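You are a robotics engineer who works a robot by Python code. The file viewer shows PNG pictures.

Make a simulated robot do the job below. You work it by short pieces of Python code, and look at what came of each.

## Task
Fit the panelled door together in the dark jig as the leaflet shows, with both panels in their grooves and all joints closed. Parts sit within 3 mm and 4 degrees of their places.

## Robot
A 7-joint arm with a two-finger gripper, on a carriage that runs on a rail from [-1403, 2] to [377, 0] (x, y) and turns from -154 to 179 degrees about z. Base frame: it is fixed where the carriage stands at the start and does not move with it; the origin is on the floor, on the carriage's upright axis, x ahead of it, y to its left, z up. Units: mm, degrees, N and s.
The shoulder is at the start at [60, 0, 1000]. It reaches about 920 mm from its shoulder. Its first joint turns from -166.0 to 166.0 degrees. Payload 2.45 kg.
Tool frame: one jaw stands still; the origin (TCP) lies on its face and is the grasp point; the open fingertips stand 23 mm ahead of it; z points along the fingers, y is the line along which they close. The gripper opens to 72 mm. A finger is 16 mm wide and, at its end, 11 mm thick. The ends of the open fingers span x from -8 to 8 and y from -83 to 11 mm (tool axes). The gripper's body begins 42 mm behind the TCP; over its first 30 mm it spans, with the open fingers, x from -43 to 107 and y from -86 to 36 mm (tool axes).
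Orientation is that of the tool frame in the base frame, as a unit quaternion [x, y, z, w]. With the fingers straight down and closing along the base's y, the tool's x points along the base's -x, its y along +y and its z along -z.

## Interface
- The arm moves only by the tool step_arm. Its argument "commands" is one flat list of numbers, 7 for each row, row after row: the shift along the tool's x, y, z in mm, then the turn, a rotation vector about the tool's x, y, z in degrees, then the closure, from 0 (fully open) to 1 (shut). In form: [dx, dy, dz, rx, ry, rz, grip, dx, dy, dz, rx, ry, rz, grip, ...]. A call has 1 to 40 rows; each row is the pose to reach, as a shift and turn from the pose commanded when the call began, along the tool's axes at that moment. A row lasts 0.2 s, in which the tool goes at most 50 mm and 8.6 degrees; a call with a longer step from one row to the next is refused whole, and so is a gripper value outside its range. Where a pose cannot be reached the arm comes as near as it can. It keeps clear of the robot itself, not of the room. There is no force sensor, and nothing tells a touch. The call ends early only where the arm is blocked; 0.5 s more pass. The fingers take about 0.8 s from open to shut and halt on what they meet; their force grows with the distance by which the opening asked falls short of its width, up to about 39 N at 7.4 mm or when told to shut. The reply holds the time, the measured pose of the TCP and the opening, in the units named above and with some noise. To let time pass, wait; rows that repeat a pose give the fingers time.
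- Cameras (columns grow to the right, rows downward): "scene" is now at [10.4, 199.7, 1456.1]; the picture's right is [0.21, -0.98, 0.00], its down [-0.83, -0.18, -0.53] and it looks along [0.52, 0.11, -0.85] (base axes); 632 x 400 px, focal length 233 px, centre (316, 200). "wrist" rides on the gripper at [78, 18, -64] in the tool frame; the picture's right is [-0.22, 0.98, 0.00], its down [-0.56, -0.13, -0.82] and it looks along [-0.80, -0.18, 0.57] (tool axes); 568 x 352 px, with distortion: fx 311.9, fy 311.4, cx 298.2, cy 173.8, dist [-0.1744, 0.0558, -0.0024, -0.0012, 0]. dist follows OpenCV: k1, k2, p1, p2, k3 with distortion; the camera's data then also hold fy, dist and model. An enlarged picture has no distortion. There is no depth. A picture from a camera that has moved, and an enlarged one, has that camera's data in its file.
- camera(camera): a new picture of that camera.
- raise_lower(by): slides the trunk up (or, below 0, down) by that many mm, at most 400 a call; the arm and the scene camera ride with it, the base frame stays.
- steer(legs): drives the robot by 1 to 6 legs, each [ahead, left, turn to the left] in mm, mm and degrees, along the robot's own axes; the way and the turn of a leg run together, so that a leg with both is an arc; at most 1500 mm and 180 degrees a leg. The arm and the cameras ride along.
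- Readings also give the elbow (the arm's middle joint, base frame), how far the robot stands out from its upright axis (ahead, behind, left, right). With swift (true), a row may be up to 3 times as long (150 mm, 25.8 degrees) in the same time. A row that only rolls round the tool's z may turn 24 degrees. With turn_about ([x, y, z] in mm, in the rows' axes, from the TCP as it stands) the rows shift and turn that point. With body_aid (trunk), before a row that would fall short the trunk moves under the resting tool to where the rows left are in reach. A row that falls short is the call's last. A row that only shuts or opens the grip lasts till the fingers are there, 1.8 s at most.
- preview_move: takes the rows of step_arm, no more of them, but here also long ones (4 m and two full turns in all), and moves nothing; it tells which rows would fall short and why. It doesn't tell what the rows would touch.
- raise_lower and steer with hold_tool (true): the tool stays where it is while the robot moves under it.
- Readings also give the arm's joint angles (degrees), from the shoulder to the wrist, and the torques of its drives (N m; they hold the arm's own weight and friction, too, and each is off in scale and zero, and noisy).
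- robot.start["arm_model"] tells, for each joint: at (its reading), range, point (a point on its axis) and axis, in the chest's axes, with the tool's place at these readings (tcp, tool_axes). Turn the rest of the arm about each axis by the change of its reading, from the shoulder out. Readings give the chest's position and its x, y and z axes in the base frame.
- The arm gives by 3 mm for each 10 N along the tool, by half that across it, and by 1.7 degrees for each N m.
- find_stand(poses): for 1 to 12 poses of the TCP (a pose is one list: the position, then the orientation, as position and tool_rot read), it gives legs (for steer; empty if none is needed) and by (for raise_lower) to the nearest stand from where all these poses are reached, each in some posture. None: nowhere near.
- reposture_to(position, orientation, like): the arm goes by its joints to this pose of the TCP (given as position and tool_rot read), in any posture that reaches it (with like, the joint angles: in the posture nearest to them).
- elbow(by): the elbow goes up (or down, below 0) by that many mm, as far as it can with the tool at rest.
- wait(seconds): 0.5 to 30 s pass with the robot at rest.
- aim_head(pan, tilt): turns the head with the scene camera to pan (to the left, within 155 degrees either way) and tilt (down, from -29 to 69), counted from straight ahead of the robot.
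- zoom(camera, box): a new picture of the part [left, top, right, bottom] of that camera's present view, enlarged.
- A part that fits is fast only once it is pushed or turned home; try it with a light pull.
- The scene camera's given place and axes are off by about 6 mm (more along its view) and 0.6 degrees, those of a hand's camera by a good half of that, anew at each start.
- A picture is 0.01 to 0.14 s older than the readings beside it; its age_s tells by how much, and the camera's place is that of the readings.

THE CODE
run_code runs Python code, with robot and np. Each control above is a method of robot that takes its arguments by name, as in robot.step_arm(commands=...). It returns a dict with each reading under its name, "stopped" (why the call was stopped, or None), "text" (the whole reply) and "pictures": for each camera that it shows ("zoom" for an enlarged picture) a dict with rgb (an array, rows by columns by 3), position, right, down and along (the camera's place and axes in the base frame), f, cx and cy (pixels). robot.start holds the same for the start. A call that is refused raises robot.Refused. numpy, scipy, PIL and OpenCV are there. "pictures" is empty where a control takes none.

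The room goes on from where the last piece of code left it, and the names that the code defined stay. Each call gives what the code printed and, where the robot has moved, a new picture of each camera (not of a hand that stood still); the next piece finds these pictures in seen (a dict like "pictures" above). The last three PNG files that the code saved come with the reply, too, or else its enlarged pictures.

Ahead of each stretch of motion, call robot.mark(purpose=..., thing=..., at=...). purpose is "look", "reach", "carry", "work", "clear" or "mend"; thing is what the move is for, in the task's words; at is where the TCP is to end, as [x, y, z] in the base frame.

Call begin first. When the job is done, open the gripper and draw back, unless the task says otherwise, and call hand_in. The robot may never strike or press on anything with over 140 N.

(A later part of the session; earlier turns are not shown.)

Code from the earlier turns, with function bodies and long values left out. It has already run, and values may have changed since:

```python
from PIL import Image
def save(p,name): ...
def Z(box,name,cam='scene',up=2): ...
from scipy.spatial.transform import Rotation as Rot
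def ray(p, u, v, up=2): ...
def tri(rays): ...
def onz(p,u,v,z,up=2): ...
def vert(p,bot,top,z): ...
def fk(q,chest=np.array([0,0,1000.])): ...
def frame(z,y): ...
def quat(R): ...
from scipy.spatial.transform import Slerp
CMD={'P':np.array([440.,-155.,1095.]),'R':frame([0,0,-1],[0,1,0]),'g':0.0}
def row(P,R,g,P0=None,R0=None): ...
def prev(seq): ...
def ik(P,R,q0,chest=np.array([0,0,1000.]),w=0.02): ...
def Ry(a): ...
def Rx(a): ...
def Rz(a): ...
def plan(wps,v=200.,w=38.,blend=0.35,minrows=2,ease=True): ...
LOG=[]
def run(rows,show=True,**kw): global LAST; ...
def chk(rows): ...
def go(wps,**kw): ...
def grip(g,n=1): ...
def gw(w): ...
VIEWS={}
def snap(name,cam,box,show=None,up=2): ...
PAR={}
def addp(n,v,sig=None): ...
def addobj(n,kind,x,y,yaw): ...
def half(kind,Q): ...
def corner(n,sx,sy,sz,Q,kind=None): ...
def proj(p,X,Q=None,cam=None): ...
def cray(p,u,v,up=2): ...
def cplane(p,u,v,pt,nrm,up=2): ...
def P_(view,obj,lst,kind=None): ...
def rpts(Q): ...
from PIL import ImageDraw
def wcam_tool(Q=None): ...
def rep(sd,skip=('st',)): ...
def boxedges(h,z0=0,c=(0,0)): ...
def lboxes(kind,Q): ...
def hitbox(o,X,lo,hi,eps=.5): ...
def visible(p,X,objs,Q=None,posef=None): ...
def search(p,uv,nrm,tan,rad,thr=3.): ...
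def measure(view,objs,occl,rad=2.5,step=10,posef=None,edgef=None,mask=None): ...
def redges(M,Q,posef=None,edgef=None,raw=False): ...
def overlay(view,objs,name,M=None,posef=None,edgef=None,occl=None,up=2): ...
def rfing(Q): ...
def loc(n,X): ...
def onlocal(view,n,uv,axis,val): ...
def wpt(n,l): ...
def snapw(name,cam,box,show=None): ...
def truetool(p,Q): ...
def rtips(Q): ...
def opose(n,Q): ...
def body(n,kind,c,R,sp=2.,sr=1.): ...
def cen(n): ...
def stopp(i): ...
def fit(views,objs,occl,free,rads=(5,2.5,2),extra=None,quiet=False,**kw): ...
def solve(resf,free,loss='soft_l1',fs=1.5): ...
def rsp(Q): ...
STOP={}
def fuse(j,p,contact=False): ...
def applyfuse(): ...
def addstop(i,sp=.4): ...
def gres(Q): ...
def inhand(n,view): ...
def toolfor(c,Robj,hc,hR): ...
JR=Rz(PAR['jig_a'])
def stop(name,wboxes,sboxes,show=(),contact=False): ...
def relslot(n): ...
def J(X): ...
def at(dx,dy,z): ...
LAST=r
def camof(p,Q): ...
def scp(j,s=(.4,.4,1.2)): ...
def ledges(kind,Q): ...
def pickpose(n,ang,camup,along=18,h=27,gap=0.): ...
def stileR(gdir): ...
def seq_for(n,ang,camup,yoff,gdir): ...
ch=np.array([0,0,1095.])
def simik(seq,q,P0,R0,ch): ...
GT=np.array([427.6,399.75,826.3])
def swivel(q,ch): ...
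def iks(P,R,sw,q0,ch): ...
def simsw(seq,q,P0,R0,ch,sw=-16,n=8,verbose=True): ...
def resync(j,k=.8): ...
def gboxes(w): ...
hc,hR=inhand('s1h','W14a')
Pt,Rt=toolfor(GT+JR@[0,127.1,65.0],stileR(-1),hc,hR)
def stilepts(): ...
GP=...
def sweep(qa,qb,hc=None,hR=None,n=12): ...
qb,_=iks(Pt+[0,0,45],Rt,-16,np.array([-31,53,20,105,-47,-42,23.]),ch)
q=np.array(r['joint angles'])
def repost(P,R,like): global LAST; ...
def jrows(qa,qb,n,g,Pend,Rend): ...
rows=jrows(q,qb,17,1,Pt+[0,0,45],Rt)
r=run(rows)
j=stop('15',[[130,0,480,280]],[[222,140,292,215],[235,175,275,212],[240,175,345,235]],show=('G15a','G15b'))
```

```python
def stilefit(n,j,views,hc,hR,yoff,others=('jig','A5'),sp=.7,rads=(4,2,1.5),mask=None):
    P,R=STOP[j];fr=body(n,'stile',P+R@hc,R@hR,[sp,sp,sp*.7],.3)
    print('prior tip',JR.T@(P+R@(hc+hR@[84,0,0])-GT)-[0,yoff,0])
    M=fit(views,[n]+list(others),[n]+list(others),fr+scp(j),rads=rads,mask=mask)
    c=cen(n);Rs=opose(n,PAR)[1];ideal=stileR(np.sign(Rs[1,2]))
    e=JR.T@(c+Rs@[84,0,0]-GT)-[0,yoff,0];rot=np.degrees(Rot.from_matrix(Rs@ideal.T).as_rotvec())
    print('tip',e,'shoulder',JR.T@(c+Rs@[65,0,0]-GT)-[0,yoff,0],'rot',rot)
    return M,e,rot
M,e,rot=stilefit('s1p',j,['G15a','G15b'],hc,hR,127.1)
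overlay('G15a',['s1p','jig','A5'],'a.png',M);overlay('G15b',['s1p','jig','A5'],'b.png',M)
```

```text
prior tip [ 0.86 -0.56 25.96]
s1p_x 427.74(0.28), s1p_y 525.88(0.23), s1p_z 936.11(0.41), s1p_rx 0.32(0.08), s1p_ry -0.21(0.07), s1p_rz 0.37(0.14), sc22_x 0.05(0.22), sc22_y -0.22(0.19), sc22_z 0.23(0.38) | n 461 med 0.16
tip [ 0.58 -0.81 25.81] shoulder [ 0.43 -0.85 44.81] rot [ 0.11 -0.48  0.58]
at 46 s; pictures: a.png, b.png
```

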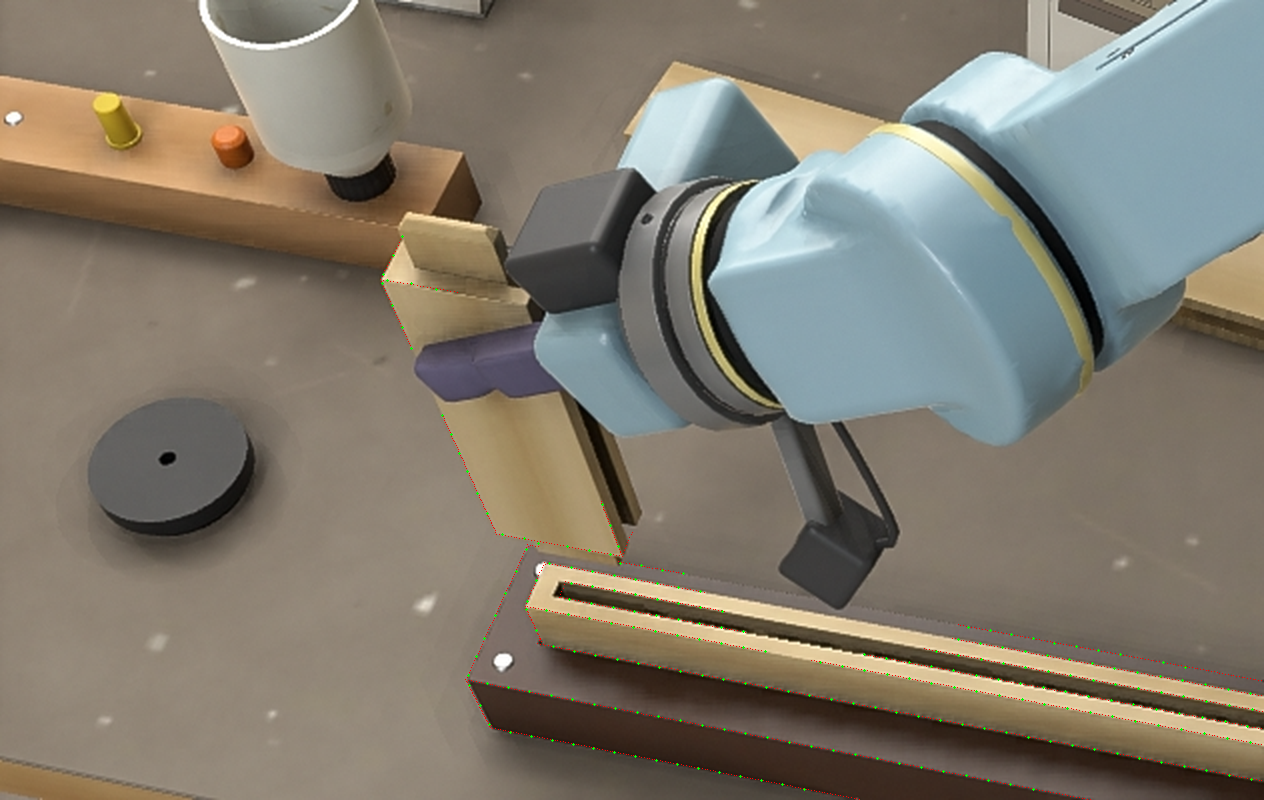

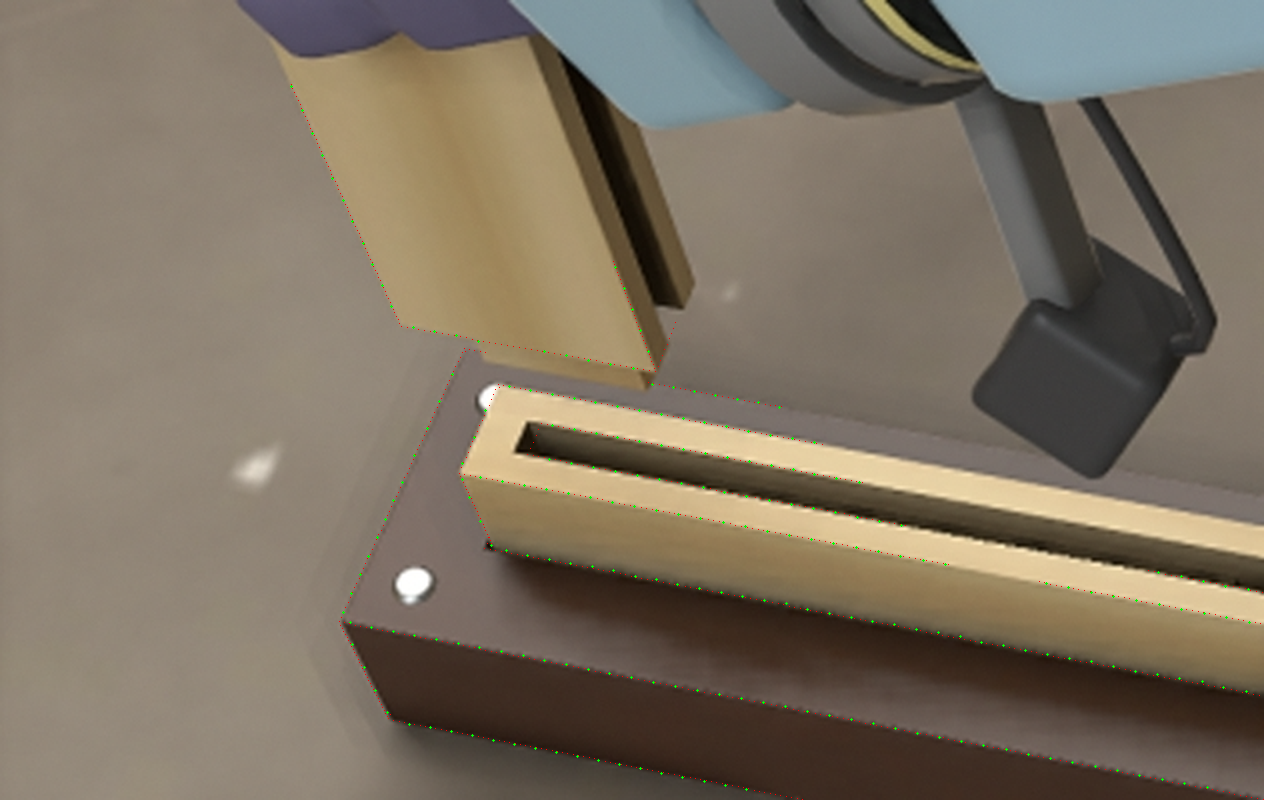

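```python
def corrected(tip_now,e,rot,k=.85):
    dR=Rot.from_rotvec(-np.radians(rot)*k).as_matrix()
    return tip_now+dR@(CMD['P']-tip_now)-JR@[e[0],e[1],0],dR@CMD['R']
tip=cen('s1p')+opose('s1p',PAR)[1]@[84,0,0]
P1,R1=corrected(tip,e+[0,.1,0],rot);Pseat=P1-[0,0,e[2]+19];print(P1,Pseat)
r=go([(Pseat+[0,0,27],R1,1,45),(Pseat+[0,0,14],R1,1,18)],blend=.15)
j=stop('16',[[130,0,480,280]],[[222,150,292,220],[235,180,275,212],[240,175,345,235]],show=('G16b',),contact=True)
```

```text
[419.21 521.01 976.49] [419.21 521.01 931.68]
t 48.2 pos [419.3 520.1 945.3] err [ 0.09 -0.91 -0.38] rot err [-0.3  -0.26  0.29] w 17.8 
 q [-14.0, 64.1, 46.5, 104.5, -36.6, -22.4, -14.1] tq [-0.15, -21.82, 7.51, -3.52, -0.24, -0.89, -0.19] stopped None
at 48 s; pictures: scene, wrist, a.png
```

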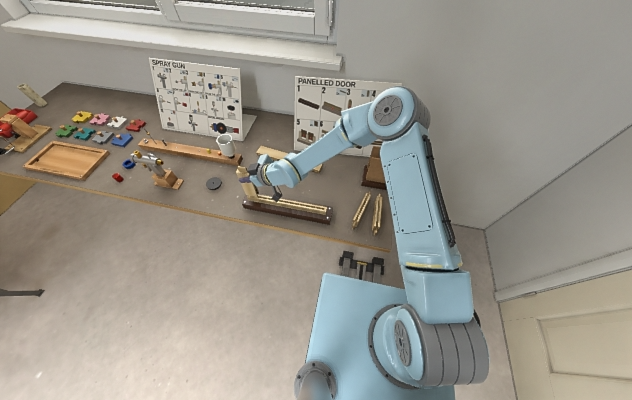

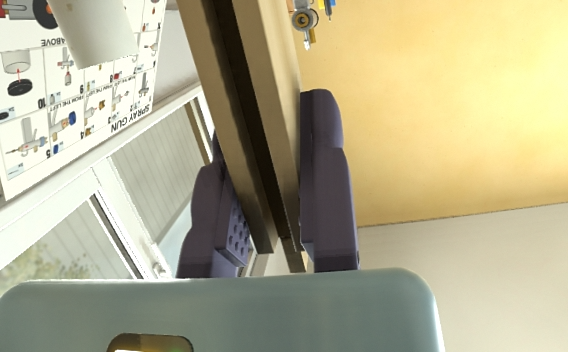

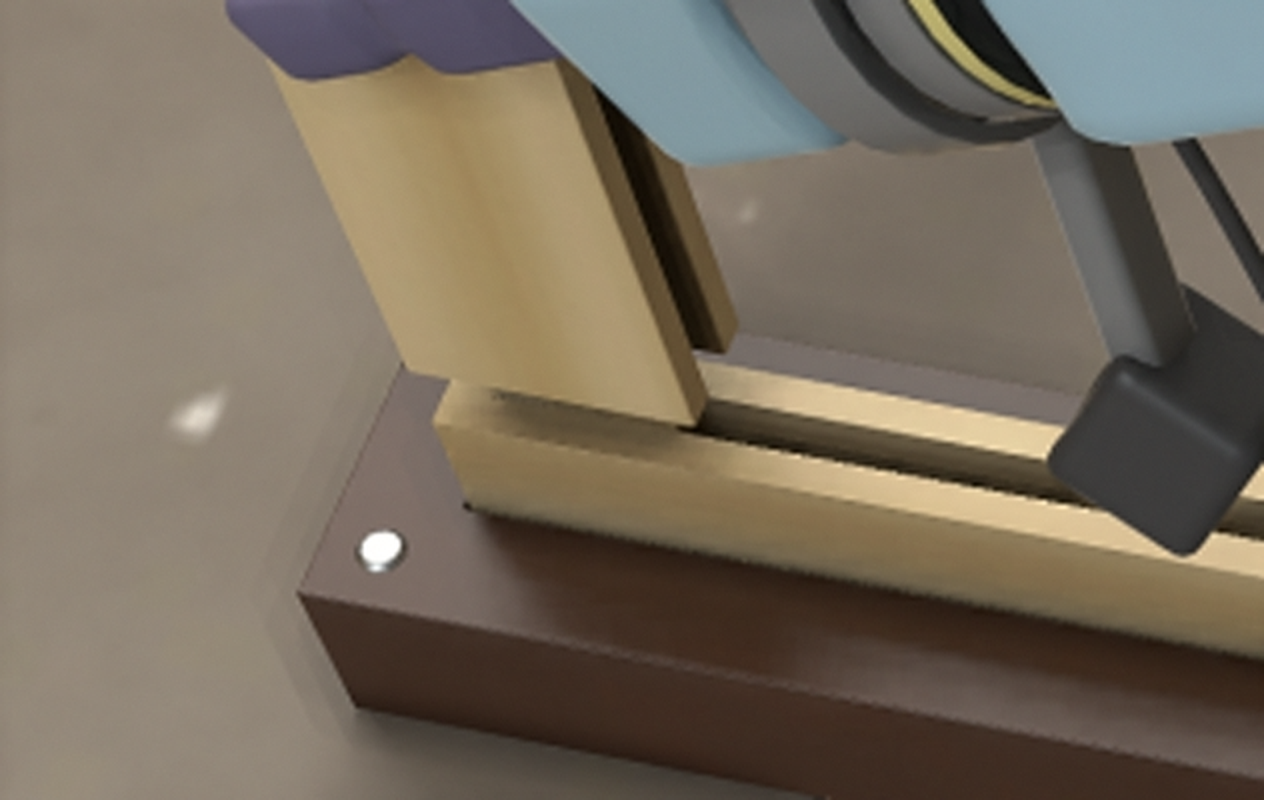

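```python
M,e,rot=stilefit('s1p',j,['G16a','G16b'],hc,hR,127.1)
def give(R,F): return R@np.diag([.15,.15,.3])@R.T@np.array(F,float)
robot.mark(purpose='work',thing='left outer upright',at=list(map(float,Pseat)))
dy=float(np.clip(-e[1],-.6,.6))*.7
Pseat=Pseat+[0,dy,0]
r=go([(Pseat+[0,0,2],R1,1,18),(Pseat,R1,1,10),(Pseat+give(R1,[0,0,-20]),R1,1,10)],blend=.1)
j=stop('17',[[130,0,480,280]],[[222,150,292,220],[235,180,275,212],[240,175,345,235]],show=('G17b',),contact=True)
```

```text
prior tip [ 0.35  0.02 -4.77]
s1p_x 427.35(0.26), s1p_y 527.36(0.22), s1p_z 905.66(0.41), s1p_rx 0.21(0.07), s1p_ry -0.14(0.07), s1p_rz 0.25(0.12), sc23_x 0.15(0.22), sc23_y 0.04(0.19), sc23_z -0.12(0.39) | n 356 med 0.19
tip [-0.42  0.29 -4.63] shoulder [-0.44  0.34 14.37] rot [-0.15 -0.06  0.05]
t 49.9 pos [417.9 521.2 933. ] err [-1.32 -0.82  4.94] rot err [-0.3  -0.48  0.34] w 17.4 
 q [-14.6, 65.5, 45.5, 104.0, -36.4, -23.6, -14.7] tq [-1.08, -17.52, 4.44, -2.31, 0.02, 0.3, -0.17] stopped None
at 50 s; pictures: scene, wrist, a.png
```

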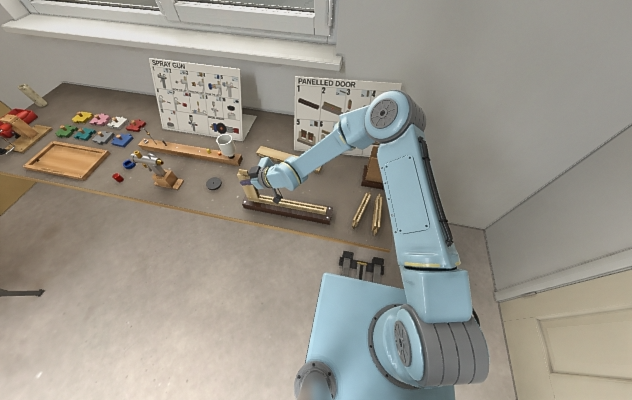

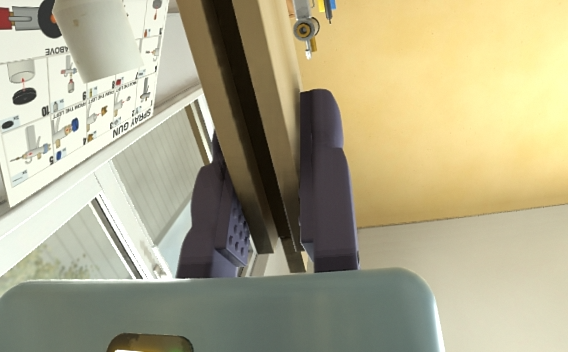

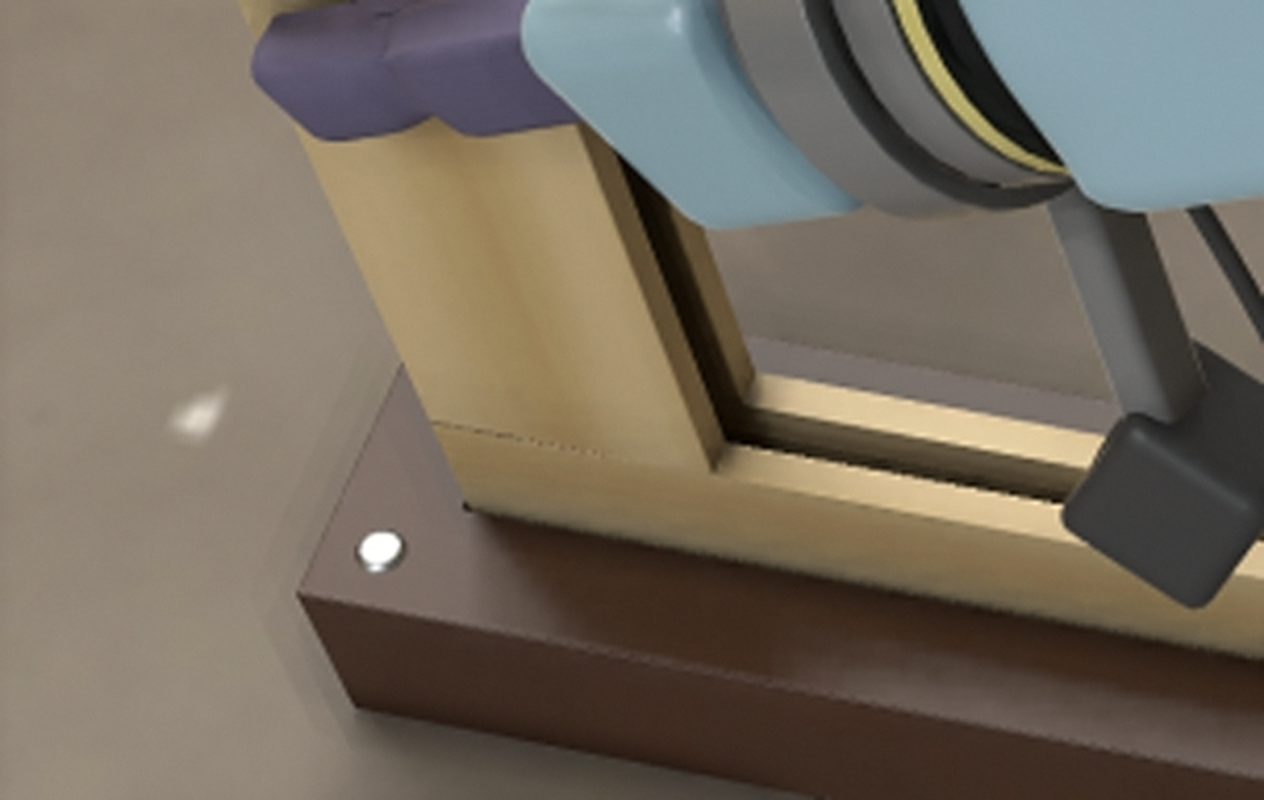

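```python
r=run([(Pseat,R1,1),(Pseat+[0,0,1.5],R1,1),(Pseat+[0,0,2.8],R1,1)])
j=stop('18',[[130,0,480,280]],[[222,150,292,220],[235,180,275,212]],show=('G18b',),contact=True)
```

```text
t 50.8 pos [418.1 521.1 934.2] err [-1.11  0.29 -0.28] rot err [-0.3  -0.31  0.07] w 17.9 
 q [-14.4, 65.3, 45.8, 104.2, -36.5, -23.3, -14.5] tq [-0.15, -22.21, 7.41, -2.98, -0.19, -0.93, -0.26] stopped None
at 51 s; pictures: scene, wrist, a.png
```

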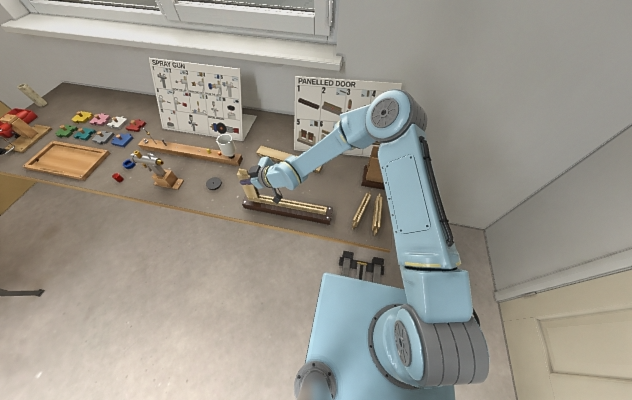

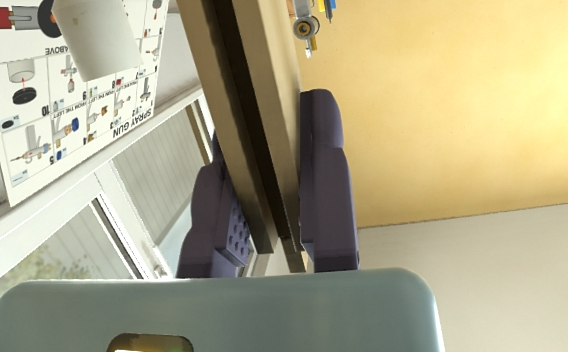

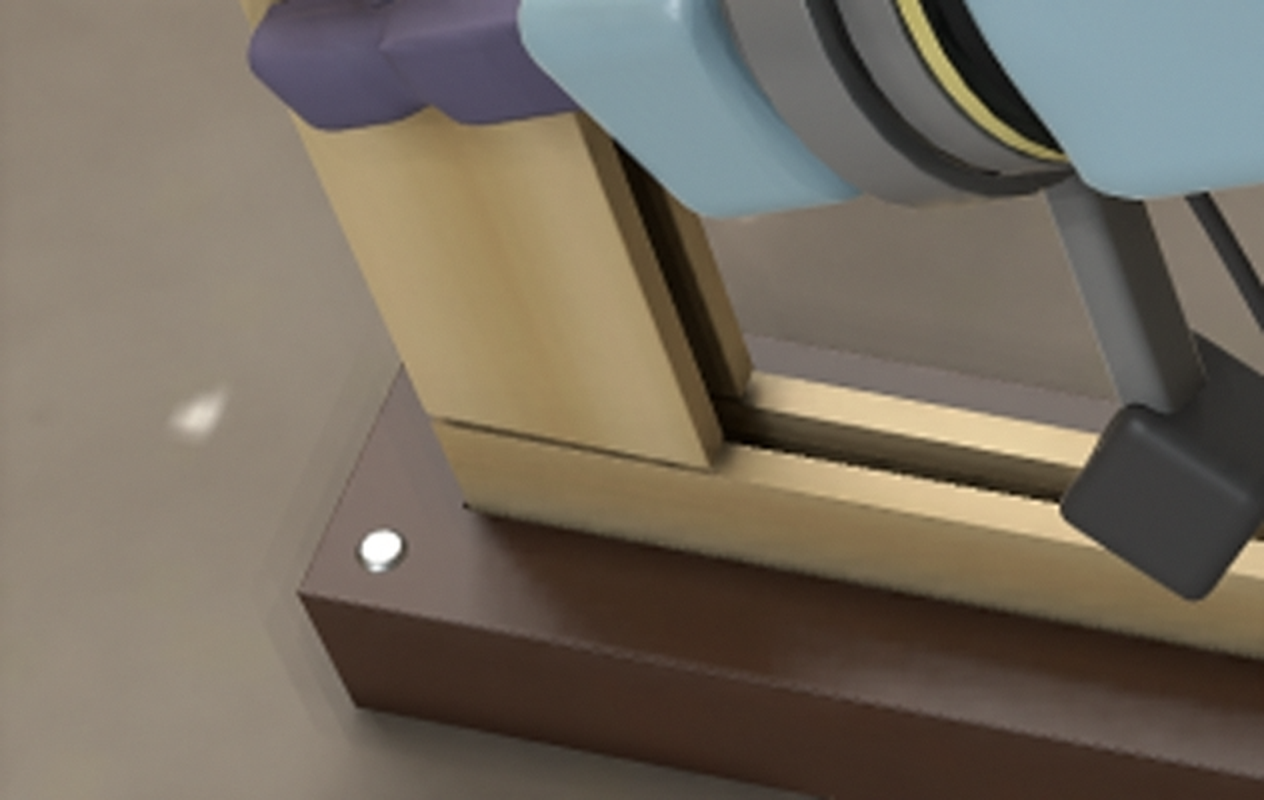

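```python
Ps=Pseat+[0,-.2,0]
r=run([(Ps+[0,0,1],R1,1),(Ps+give(R1,[0,0,-10]),R1,1),(Ps+give(R1,[0,0,-22]),R1,1),(Ps+give(R1,[0,0,-22]),R1,1),(Ps,R1,1)])
robot.mark(purpose='clear',thing='left outer upright',at=list(map(float,Ps-R1[:,2]*50)))
r=run([(Ps,R1,gw(28))]+[(Ps+[-1.5,0,.3],R1,gw(28)),(Ps+[-3,0,0]-R1[:,2]*4,R1,gw(28)),(Ps+[-3.5,0,2]-R1[:,2]*18,R1,gw(28)),(Ps+[-3.5,0,6]-R1[:,2]*38,R1,gw(28)),(Ps+[-3.5,0,10]-R1[:,2]*55,R1,gw(28))])
j=stop('19',[[130,0,480,280]],[[222,150,292,220],[235,180,275,212]],show=('G19a',))
q=np.array(r['joint angles']);print('swivel',swivel(q,ch))
for ang in (42,):
  sq=seq_for('s2',ang,False,-127.1,1)
  for nm,(P,R) in dict(pick=sq[1],place=sq[4]).items():
    print(nm)
    for q0 in ([-40,60,0,130,35,-56,50],[-50,54,0,100,-39,81,-58]) if nm=='pick' else ([-50,54,0,100,100,-81,100],[-50,54,0,100,-39,81,-58]):
        for sw in (-45,-20,0,20):
            a,e=iks(P,R,sw,np.array(q0,float),ch);print(sw,a.round(),round(e,1),fk(a,ch)[2][3].round())
```

```text
t 52.2 pos [419.5 520.6 932.7] err [ 0.29 -0.01  1.02] rot err [-0.3  -0.34  0.43] w 17.9 
 q [-14.5, 65.4, 45.5, 104.3, -36.3, -23.7, -14.7] tq [0.7, -20.54, 6.93, -2.98, -0.18, -0.29, -0.15] stopped None
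t 54.2 pos [414.4 471.8 966.1] err [-0.76  0.21 -0.51] rot err [-0.3  -0.4   0.21] w 28.3 
 q [-7.5, 59.9, 48.0, 112.9, -37.2, -24.5, -13.8] tq [0.09, -20.05, 7.67, -3.5, -0.28, -0.66, -0.16] stopped None
swivel -40.22720650059488
pick
-45 [   2.   75.   40.  137.   76. -103.   15.] 0.0 [ 461.    9. 1170.]
-20 [-17.  65.  20. 137.  67. -81.  24.] 0.0 [ 423.  122. 1235.]
0 [-35.  62.   0. 137.  56. -65.  35.] 0.0 [ 369.  215. 1252.]
20 [-53.  65. -20. 137.  41. -52.  53.] 0.0 [ 300.  298. 1235.]
-45 [   2.   75.   40.  137.   76. -103.   15.] 0.0 [ 461.    9. 1170.]
-20 [-17.  65.  20. 137.  67. -81.  24.] 0.0 [ 423.  122. 1235.]
0 [-35.  62.   0. 137.  56. -65.  35.] 0.0 [ 369.  215. 1252.]
20 [-53.  65. -20. 137.  41. -52.  53.] 0.0 [ 300.  298. 1235.]
place
-45 [ -18.   65.   51.   96.  165. -125.  228.] 0.0 [ 411.  144. 1244.]
-20 [ -33.   55.   25.   96.  167. -101.  204.] 0.0 [ 347.  204. 1301.]
0 [-49.  52.   0.  96. 176. -88. 185.] 0.0 [ 285.  259. 1315.]
20 [-65.  55. -25.  96. 189. -81. 166.] 0.0 [ 222.  313. 1301.]
-45 [ -18.   65.   51.   96. -102.  125.  -39.] 0.0 [ 411.  144. 1244.]
-20 [-33.  55.  25.  96. -76. 101. -39.] 0.0 [ 347.  204. 1301.]
0 [-49.  52.   0.  96. -56.  88. -47.] 0.0 [ 285.  259. 1315.]
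20 [-65.  55. -25.  96. -36.  81. -60.] 0.0 [ 222.  313. 1301.]
at 54 s; pictures: scene, wrist, a.png
```

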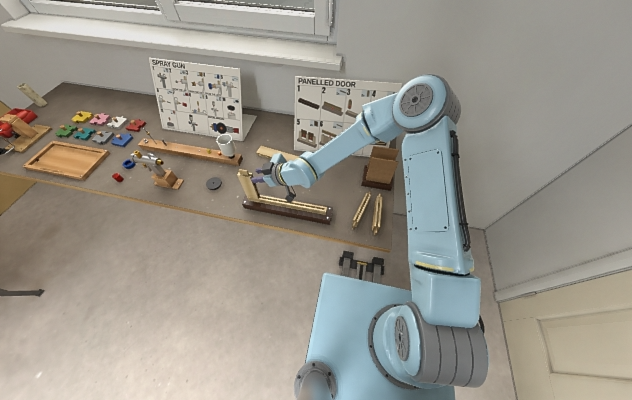

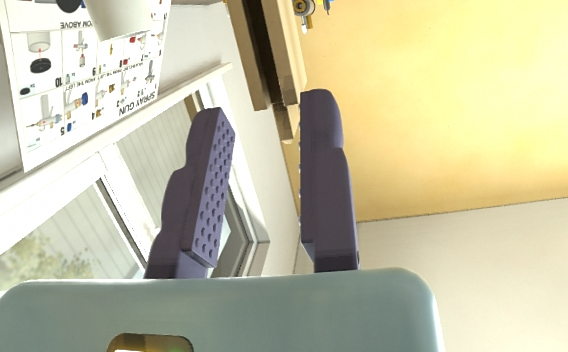

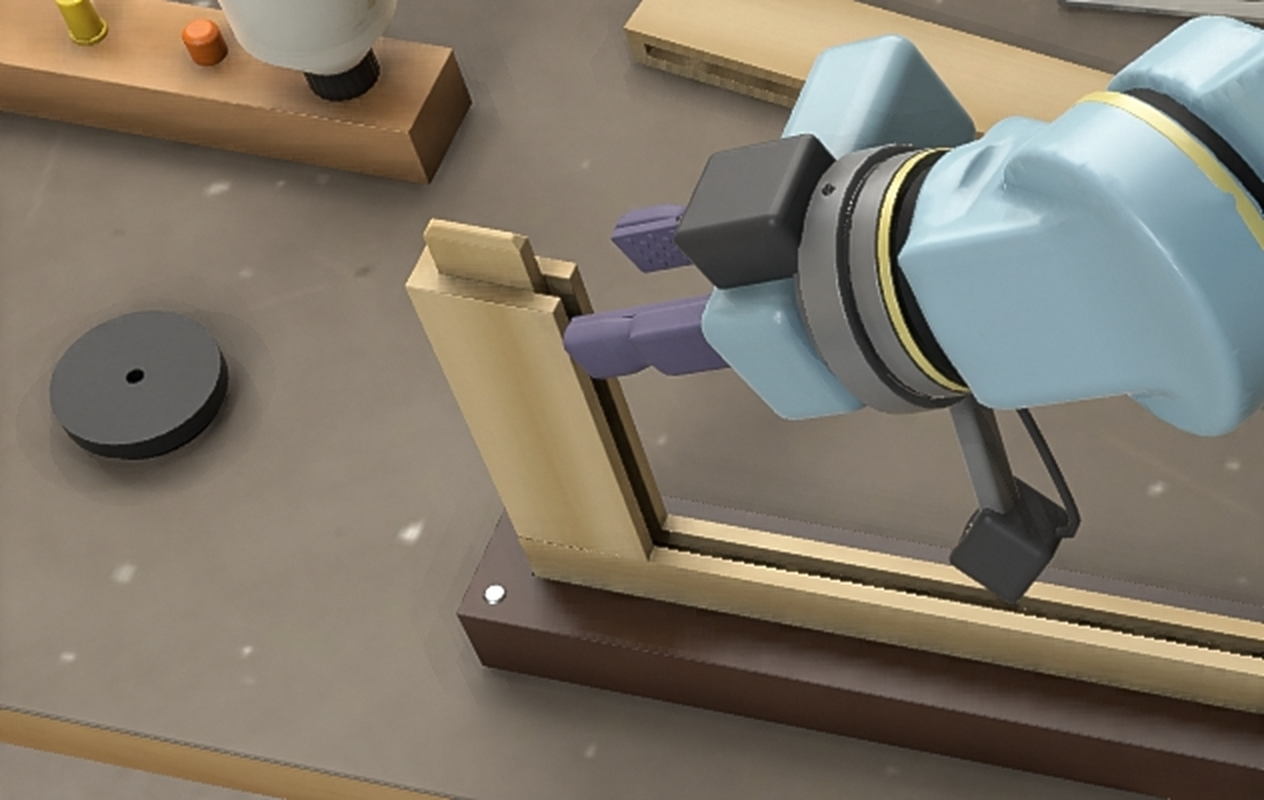

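```python
Pp,Rp=pickpose('s2',42,False,along=20,h=27.5,gap=1.5)
Ph=Pp+[-4,1,50]
qb,e=iks(Ph,Rp,-25,np.array([-17,65,20,137,67,-81,24.]),ch);print(qb,e)
sweep(q,qb,n=10)
rows=plan([(CMD['P']+[0,-60,15],Slerp([0,1],Rot.from_matrix([CMD['R'],Rp]))(.15).as_matrix(),gw(26)),(Ph+[0,25,45],Slerp([0,1],Rot.from_matrix([CMD['R'],Rp]))(.92).as_matrix(),gw(26)),(Ph,Rp,gw(26),90)])
print(len(rows),chk(rows+[(Pp,Rp,0)]))
simsw([x[:2] for x in rows[2::3]]+[(Pp,Rp)],q,CMD['P'],CMD['R'],ch,sw=-32,n=3)
print(min((P+GP@R.T)[:,2].min() for P,R,g in rows[:-5]))
```

```text
[-10.88  58.43  27.8  140.4   72.24 -82.17  16.97] 4.5128724297403296e-13
t 0.00 tcp [415. 472. 966.] griplow [414. 379. 894.]
t 0.10 tcp [417. 460. 955.] griplow [393. 370. 883.]
t 0.20 tcp [423. 444. 941.] griplow [376. 360. 874.]
t 0.30 tcp [430. 424. 925.] griplow [363. 348. 865.]
t 0.40 tcp [438. 399. 908.] griplow [354. 335. 856.]
t 0.50 tcp [444. 367. 891.] griplow [347. 318. 847.]
t 0.60 tcp [449. 331. 875.] griplow [342. 298. 838.]
t 0.70 tcp [450. 289. 861.] griplow [338. 273. 829.]
t 0.80 tcp [447. 244. 851.] griplow [334. 245. 821.]
t 0.90 tcp [440. 196. 846.] griplow [328. 212. 815.]
t 1.00 tcp [429. 147. 848.] griplow [331. 213. 813.]
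20 every row is in reach
    [ -9.  53.  42. 120. -23. -35. -11.] margin 27 (j4) min|q6| 32 e 0.0
    [ -5.  50.  43. 133.  11. -50. -20.] margin 14 (j4) min|q6| 40 e 0.0
    [ -5.  51.  43. 140.  35. -68. -13.] margin 7 (j4) min|q6| 57 e 0.0
    [ -5.  53.  41. 143.  55. -80.  -2.] margin 4 (j4) min|q6| 73 e 0.0
    [ -5.  55.  39. 143.  70. -86.   7.] margin 3 (j4) min|q6| 82 e 0.0
    [ -5.  60.  35. 141.  75. -88.  14.] margin 4 (j4) min|q6| 87 e 0.0
    [ -7.  69.  30. 136.  71. -91.  18.] margin 7 (j4) min|q6| 90 e 0.0
852.8963069651973
at 54 s; pictures: scene, wrist
```

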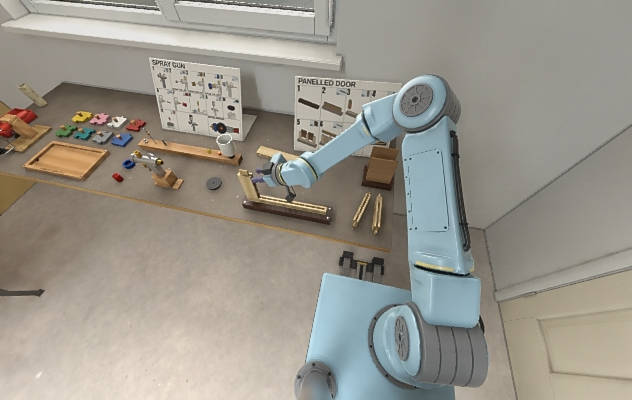

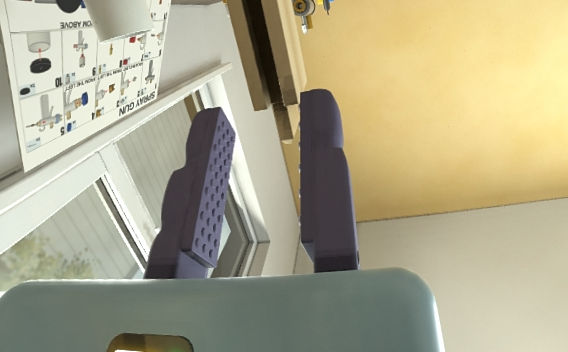

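```python
p=VIEWS['G19a'];P,R=STOP[p['stop']];cp,cR=wcam_tool()
def cube(hx,hy,back0,back1): return np.array([cp+cR@[sx*hx,sy*hy,-b] for sx in(-1,1) for sy in(-1,1) for b in(back0,back1)])
C=cube(14,14,1,27);print(C.min(0),C.max(0))
im=Image.fromarray(p['rgb']).resize((1264,800),Image.LANCZOS);d=ImageDraw.Draw(im);uv=proj(p,P+C@R.T)*2
for a in range(8):
    for b in range(a):
        if bin(a^b).count('1')==1: d.line([*uv[a],*uv[b]],fill=(255,0,0))
im.crop((880,400,1160,660)).resize((840,780),Image.LANCZOS).save('a.png')
X=Pp+C@Rp.T;print(X[X[:,2].argsort()[:4]])
```

```text
[ 66.41   0.67 -87.3 ] [108.93  36.06 -49.38]
[[315.6  186.74 772.71]
 [338.89 175.55 775.58]
 [327.2  211.91 776.69]
 [350.49 200.72 779.56]]
at 54 s; pictures: a.png
```

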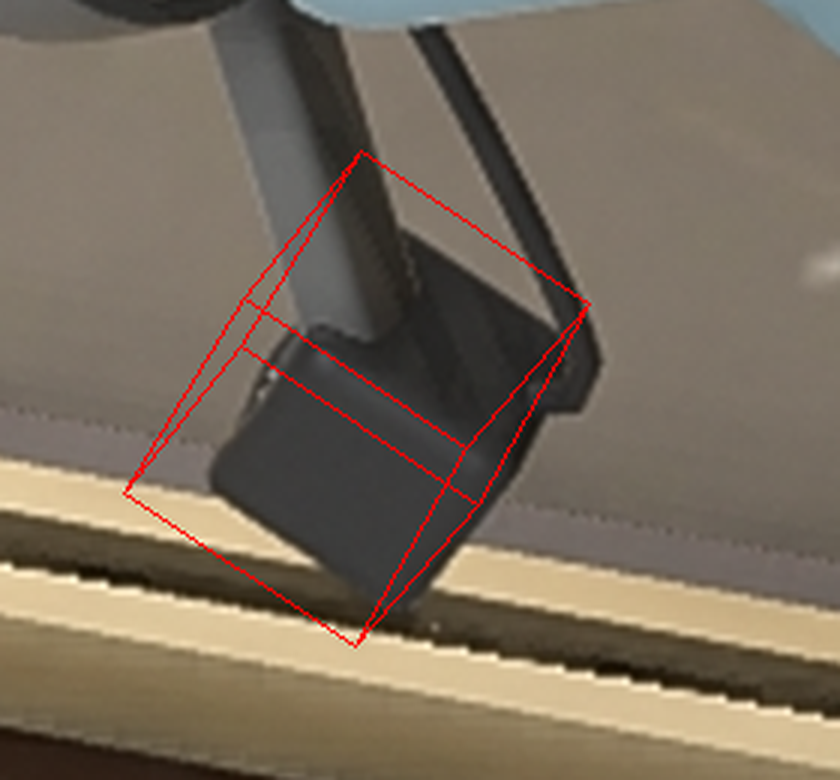

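```python
robot.mark(purpose='reach',thing='right outer upright',at=list(map(float,Pp)))
sl=Slerp([0,1],Rot.from_matrix([CMD['R'],Rp]))
r=go([(CMD['P']+[12,-70,5],sl(.15).as_matrix(),gw(26)),(Ph+[22,30,40],sl(.9).as_matrix(),gw(26)),(Ph,Rp,gw(26),90)],w=36)
print(r['text'].split('elbow')[1][:200])
j=stop('20',[[130,0,480,280],[330,0,568,260]],[],show=('W20a',))
```

```text
t 58.5 pos [430.2 147.8 847.6] err [ 1.29  1.17 -0.18] rot err [ 0.05 -0.11  0.05] w 26.0 
 q [-16.2, 56.6, 21.6, 140.3, 69.0, -76.8, 19.4] tq [-0.49, -17.58, 2.11, 0.74, 0.04, -0.51, -0.16] stopped None
: [400.1, 112.7, 1288.4]
joints allow a turn about the tool's z of: [160.0, -340.0]
trunk travel left (down, up): [-578.0, 12.0]
robot x, y, heading: [-0.1, 2.7, -0.0]
stands out: [588.0, 1613.0, 236.
at 58 s; pictures: scene, wrist, a.png
```

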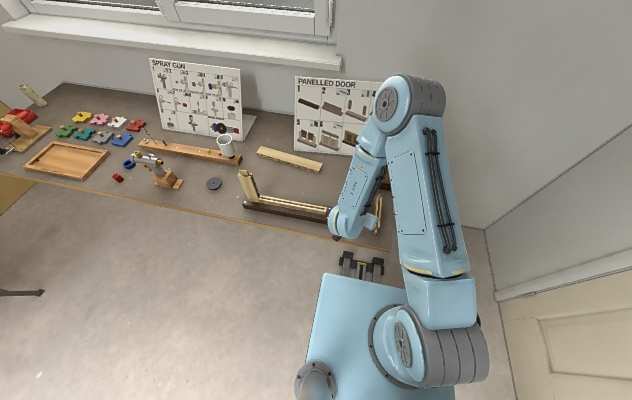

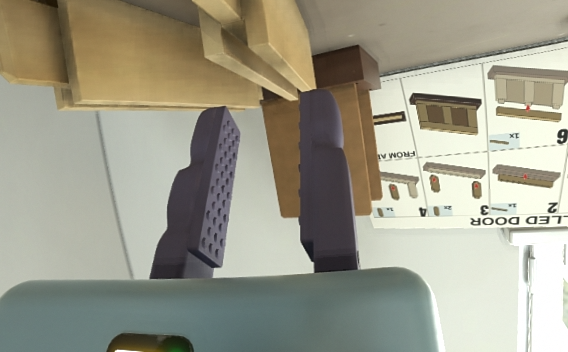

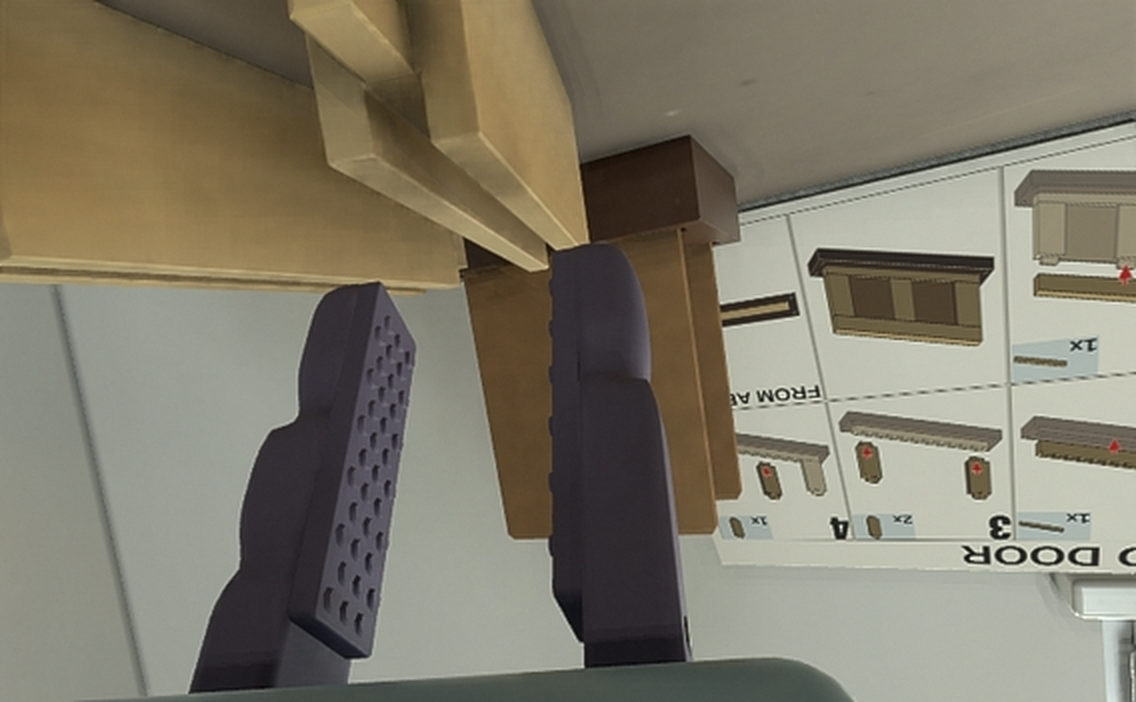

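```python
snapw('W20c','wrist',[0,0,330,150]);applyfuse()
M=fit(['W20a','W20c'],['s2','s3','rack'],['s2','s3','rack','p1','p2'],stopp(j),rads=(6,3,2))
Pn,Rn=truetool(VIEWS['W20a'],PAR);print('true-cmd',Pn-CMD['P'],np.degrees(Rot.from_matrix(Rn@CMD['R'].T).as_rotvec()),'in s2',loc('s2',Pn))
overlay('W20a',['s2','s3','rack'],'a.png',M)
```

```text
st28_tx -1.17(0.04), st28_ty 0.23(0.03), st28_tz -0.51(0.03), st28_rx 0.09(0.02), st28_ry -0.09(0.02), st28_rz 0.05(0.01) | n 265 med 0.36
true-cmd [-0.52  0.61 -0.48] [ 0.12 -0.18  0.14] in s2 [-49.84  11.17  77.02]
at 58 s; pictures: a.png
```

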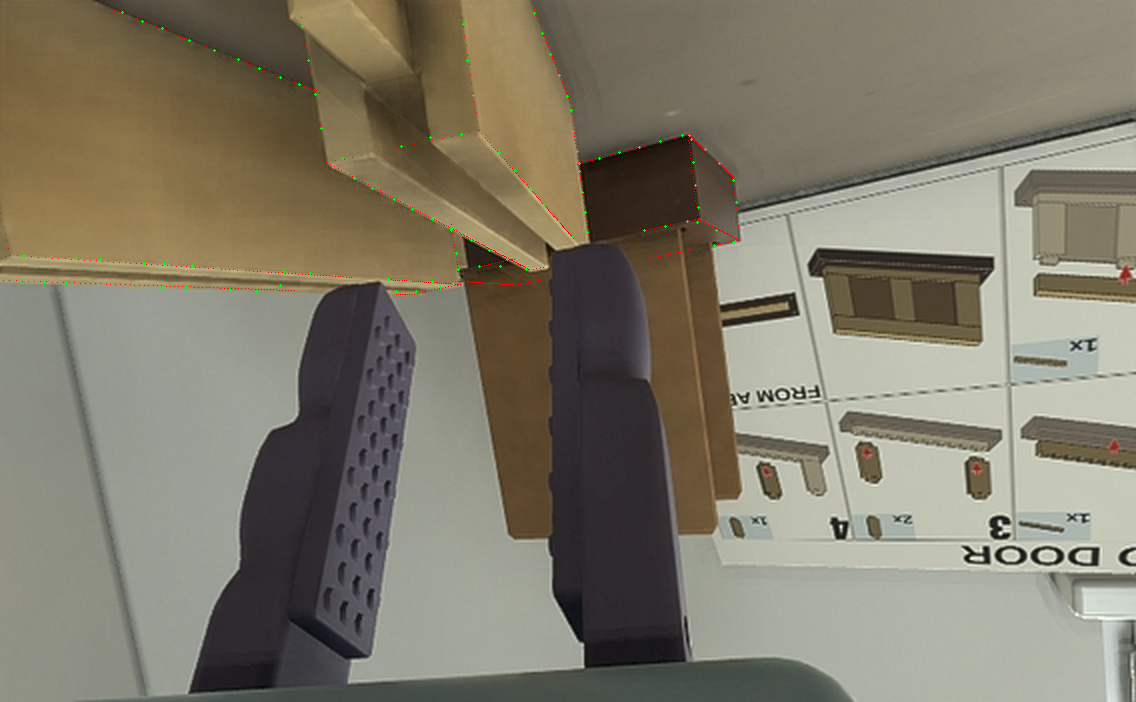

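```python
r=go([(Pp+[0,0,.4],Rp,gw(26))],v=70,blend=.25)
r=grip(1.0)
j=stop('21',[[130,0,480,280],[0,0,330,200]],[],show=('W21a','W21b'))
```

```text
t 60.2 pos [433.7 144.8 797.6] err [ 0.79 -0.83 -0.58] rot err [ 0.01 -0.1   0.16] w 26.0 
 q [-16.1, 64.8, 19.9, 136.3, 66.5, -81.1, 23.0] tq [0.02, -19.08, 2.36, 1.38, -0.04, -0.39, -0.11] stopped None
t 61.0 pos [433.2 144.9 799. ] err [ 0.29 -0.73  0.82] rot err [-0.1  -0.09  0.12] w 17.9 
 q [-16.1, 64.7, 19.9, 136.3, 66.5, -81.0, 22.8] tq [-0.17, -18.55, 2.6, 1.66, -0.12, -0.04, -0.19] stopped None
at 61 s; pictures: scene, wrist, a.png, b.png
```

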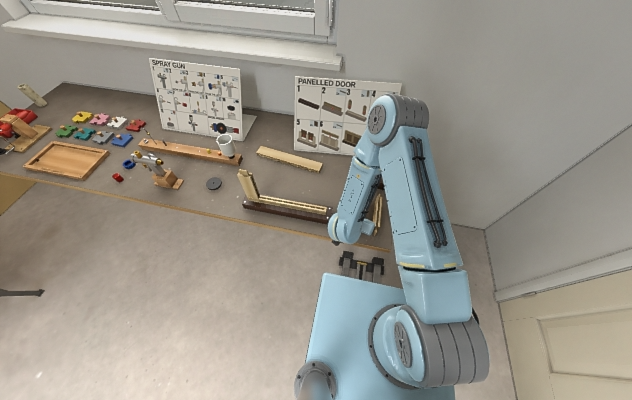

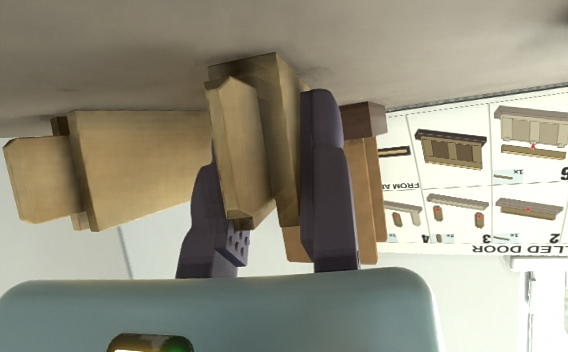

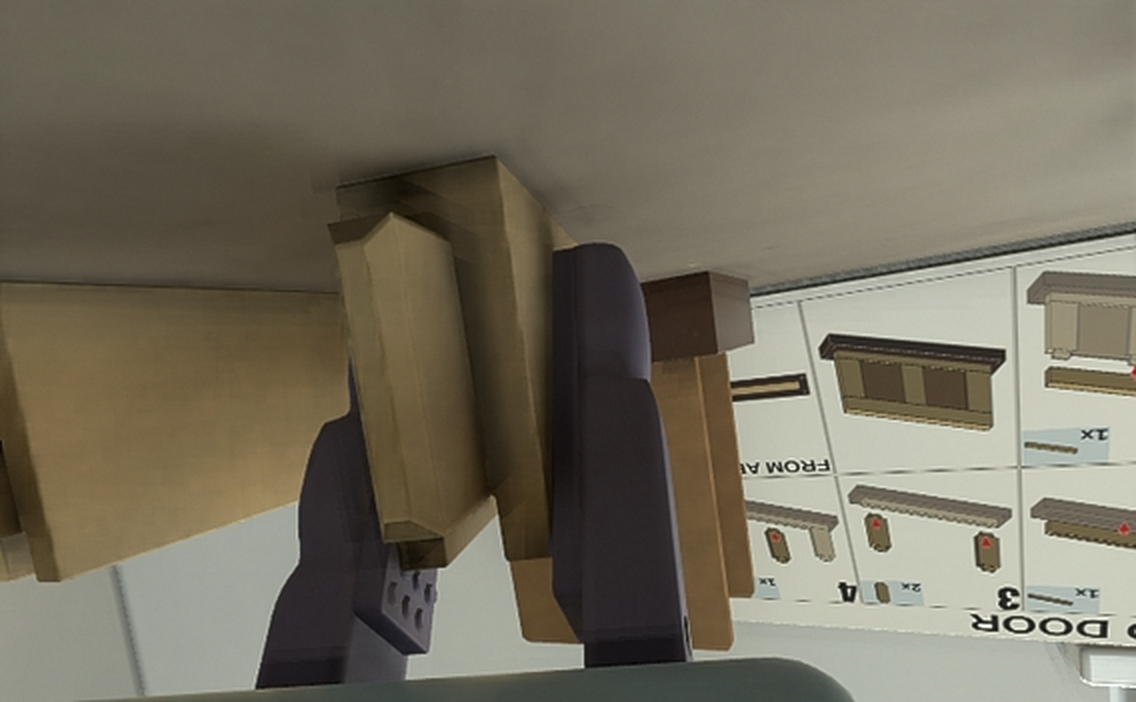

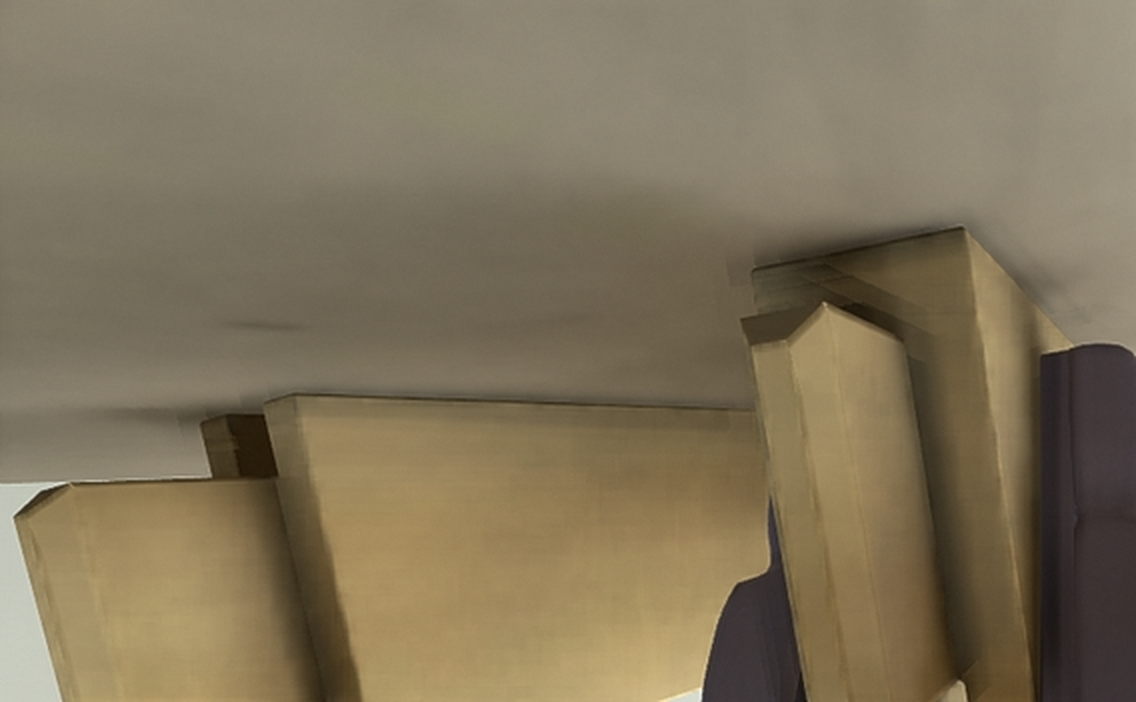

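```python
o,R=opose('s2',PAR)
fr=body('s2h','stile',o+R@[0,1.5,22.05],R,[.5,.8,.15],[.3,.12,.3])
M=fit(['W21a','W21b'],['s2h','s3','rack'],['s2h','s3','rack','p1','p2'],stopp(j)+fr,rads=(5,3,2))
overlay('W21a',['s2h','s3','rack'],'a.png',M)
hc,hR=inhand('s2h','W21a');print(hc,np.degrees(Rot.from_matrix(hR@(Rp.T@R).T).as_rotvec()))
Pt,Rt=toolfor(GT+JR@[0,-127.1,65.0],stileR(1),hc,hR);print(Pt,Rt)
q=np.array(r['joint angles'])
for dz,dx in ((110,10),(150,15)):
    qa,_=iks(Pp+[dx,0,dz],Rp,-20,q,ch);qb,_=iks(Pt+[0,0,45],Rt,-5,np.array([-49,52,0,96,-56,88,-47.]),ch);print(qa,qb);sweep(qa,qb,hc,hR,n=10)
```

```text
st30_tx -0.62(0.05), st30_ty 0.06(0.12), st30_tz -0.17(0.10), st30_rx 0.08(0.08), st30_ry -0.08(0.03), st30_rz 0.01(0.04), s2h_x 473.24(0.10), s2h_y 125.18(0.15), s2h_z 792.32(0.11), s2h_rx -0.23(0.13), s2h_ry -0.01(0.09), s2h_rz -0.03(0.11) | n 143 med 0.27
[-28.53  -8.73  34.4 ] [ 0.3  0.1 -0.1]
[418.75 279.11 935.55] [[-0.   -1.   -0.01]
 [-0.67  0.01 -0.74]
 [ 0.74  0.   -0.67]]
[-10.52  46.53  27.73 141.23  73.63 -70.4    7.29] [-44.48  47.78   6.77  96.03 -62.23  96.22 -48.96]
t 0.00 tcp [443. 146. 908.] griplow [345. 212. 873.] partlow [548. 117. 879.] y[99 152] x[402 564]
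t 0.10 tcp [444. 205. 891.] griplow [448. 171. 864.] partlow [547. 183. 846.] y[178 210] x[402 572]
t 0.20 tcp [435. 258. 881.] griplow [443. 227. 851.] partlow [533. 263. 823.] y[235 281] x[392 560]
t 0.30 tcp [417. 299. 875.] griplow [428. 271. 844.] partlow [503. 329. 806.] y[273 346] x[378 531]
t 0.40 tcp [396. 324. 873.] griplow [411. 299. 841.] partlow [474. 391. 794.] y[291 394] x[363 489]
t 0.50 tcp [377. 332. 874.] griplow [396. 308. 842.] partlow [429. 409. 783.] y[292 419] x[353 446]
t 0.60 tcp [367. 326. 879.] griplow [397. 317. 848.] partlow [393. 400. 775.] y[282 416] x[349 414]
t 0.70 tcp [369. 311. 890.] griplow [399. 304. 860.] partlow [376. 370. 774.] y[269 392] x[357 397]
t 0.80 tcp [381. 295. 911.] griplow [413. 288. 882.] partlow [379. 330. 785.] y[258 356] x[369 403]
t 0.90 tcp [400. 283. 941.] griplow [433. 274. 915.] partlow [399. 289. 811.] y[250 322] x[390 420]
t 1.00 tcp [419. 279. 981.] griplow [455. 267. 959.] partlow [427. 288. 852.] y[251 295] x[418 437]
[ -6.86  40.07  32.09 141.2   77.86 -66.08  -1.08] [-44.48  47.78   6.77  96.03 -62.23  96.22 -48.96]
t 0.00 tcp [448. 146. 948.] griplow [350. 212. 913.] partlow [553. 117. 919.] y[99 152] x[407 569]
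t 0.10 tcp [451. 208. 931.] griplow [456. 174. 904.] partlow [555. 188. 888.] y[183 213] x[409 579]
t 0.20 tcp [443. 263. 921.] griplow [452. 234. 890.] partlow [542. 272. 865.] y[240 290] x[401 568]
t 0.30 tcp [424. 306. 913.] griplow [437. 280. 881.] partlow [511. 340. 848.] y[280 357] x[386 538]
t 0.40 tcp [401. 331. 907.] griplow [418. 308. 874.] partlow [469. 384. 832.] y[298 406] x[370 494]
t 0.50 tcp [381. 339. 903.] griplow [400. 317. 871.] partlow [432. 421. 816.] y[298 430] x[357 449]
t 0.60 tcp [369. 332. 902.] griplow [392. 311. 872.] partlow [394. 411. 801.] y[288 426] x[351 415]
t 0.70 tcp [369. 316. 908.] griplow [399. 310. 877.] partlow [374. 378. 793.] y[273 400] x[358 395]
t 0.80 tcp [381. 298. 922.] griplow [412. 291. 892.] partlow [376. 335. 797.] y[260 361] x[367 403]
t 0.90 tcp [399. 284. 946.] griplow [432. 275. 920.] partlow [397. 292. 816.] y[251 324] x[388 420]
t 1.00 tcp [419. 279. 981.] griplow [455. 267. 959.] partlow [427. 288. 852.] y[251 295] x[418 437]
at 61 s; pictures: a.png
```

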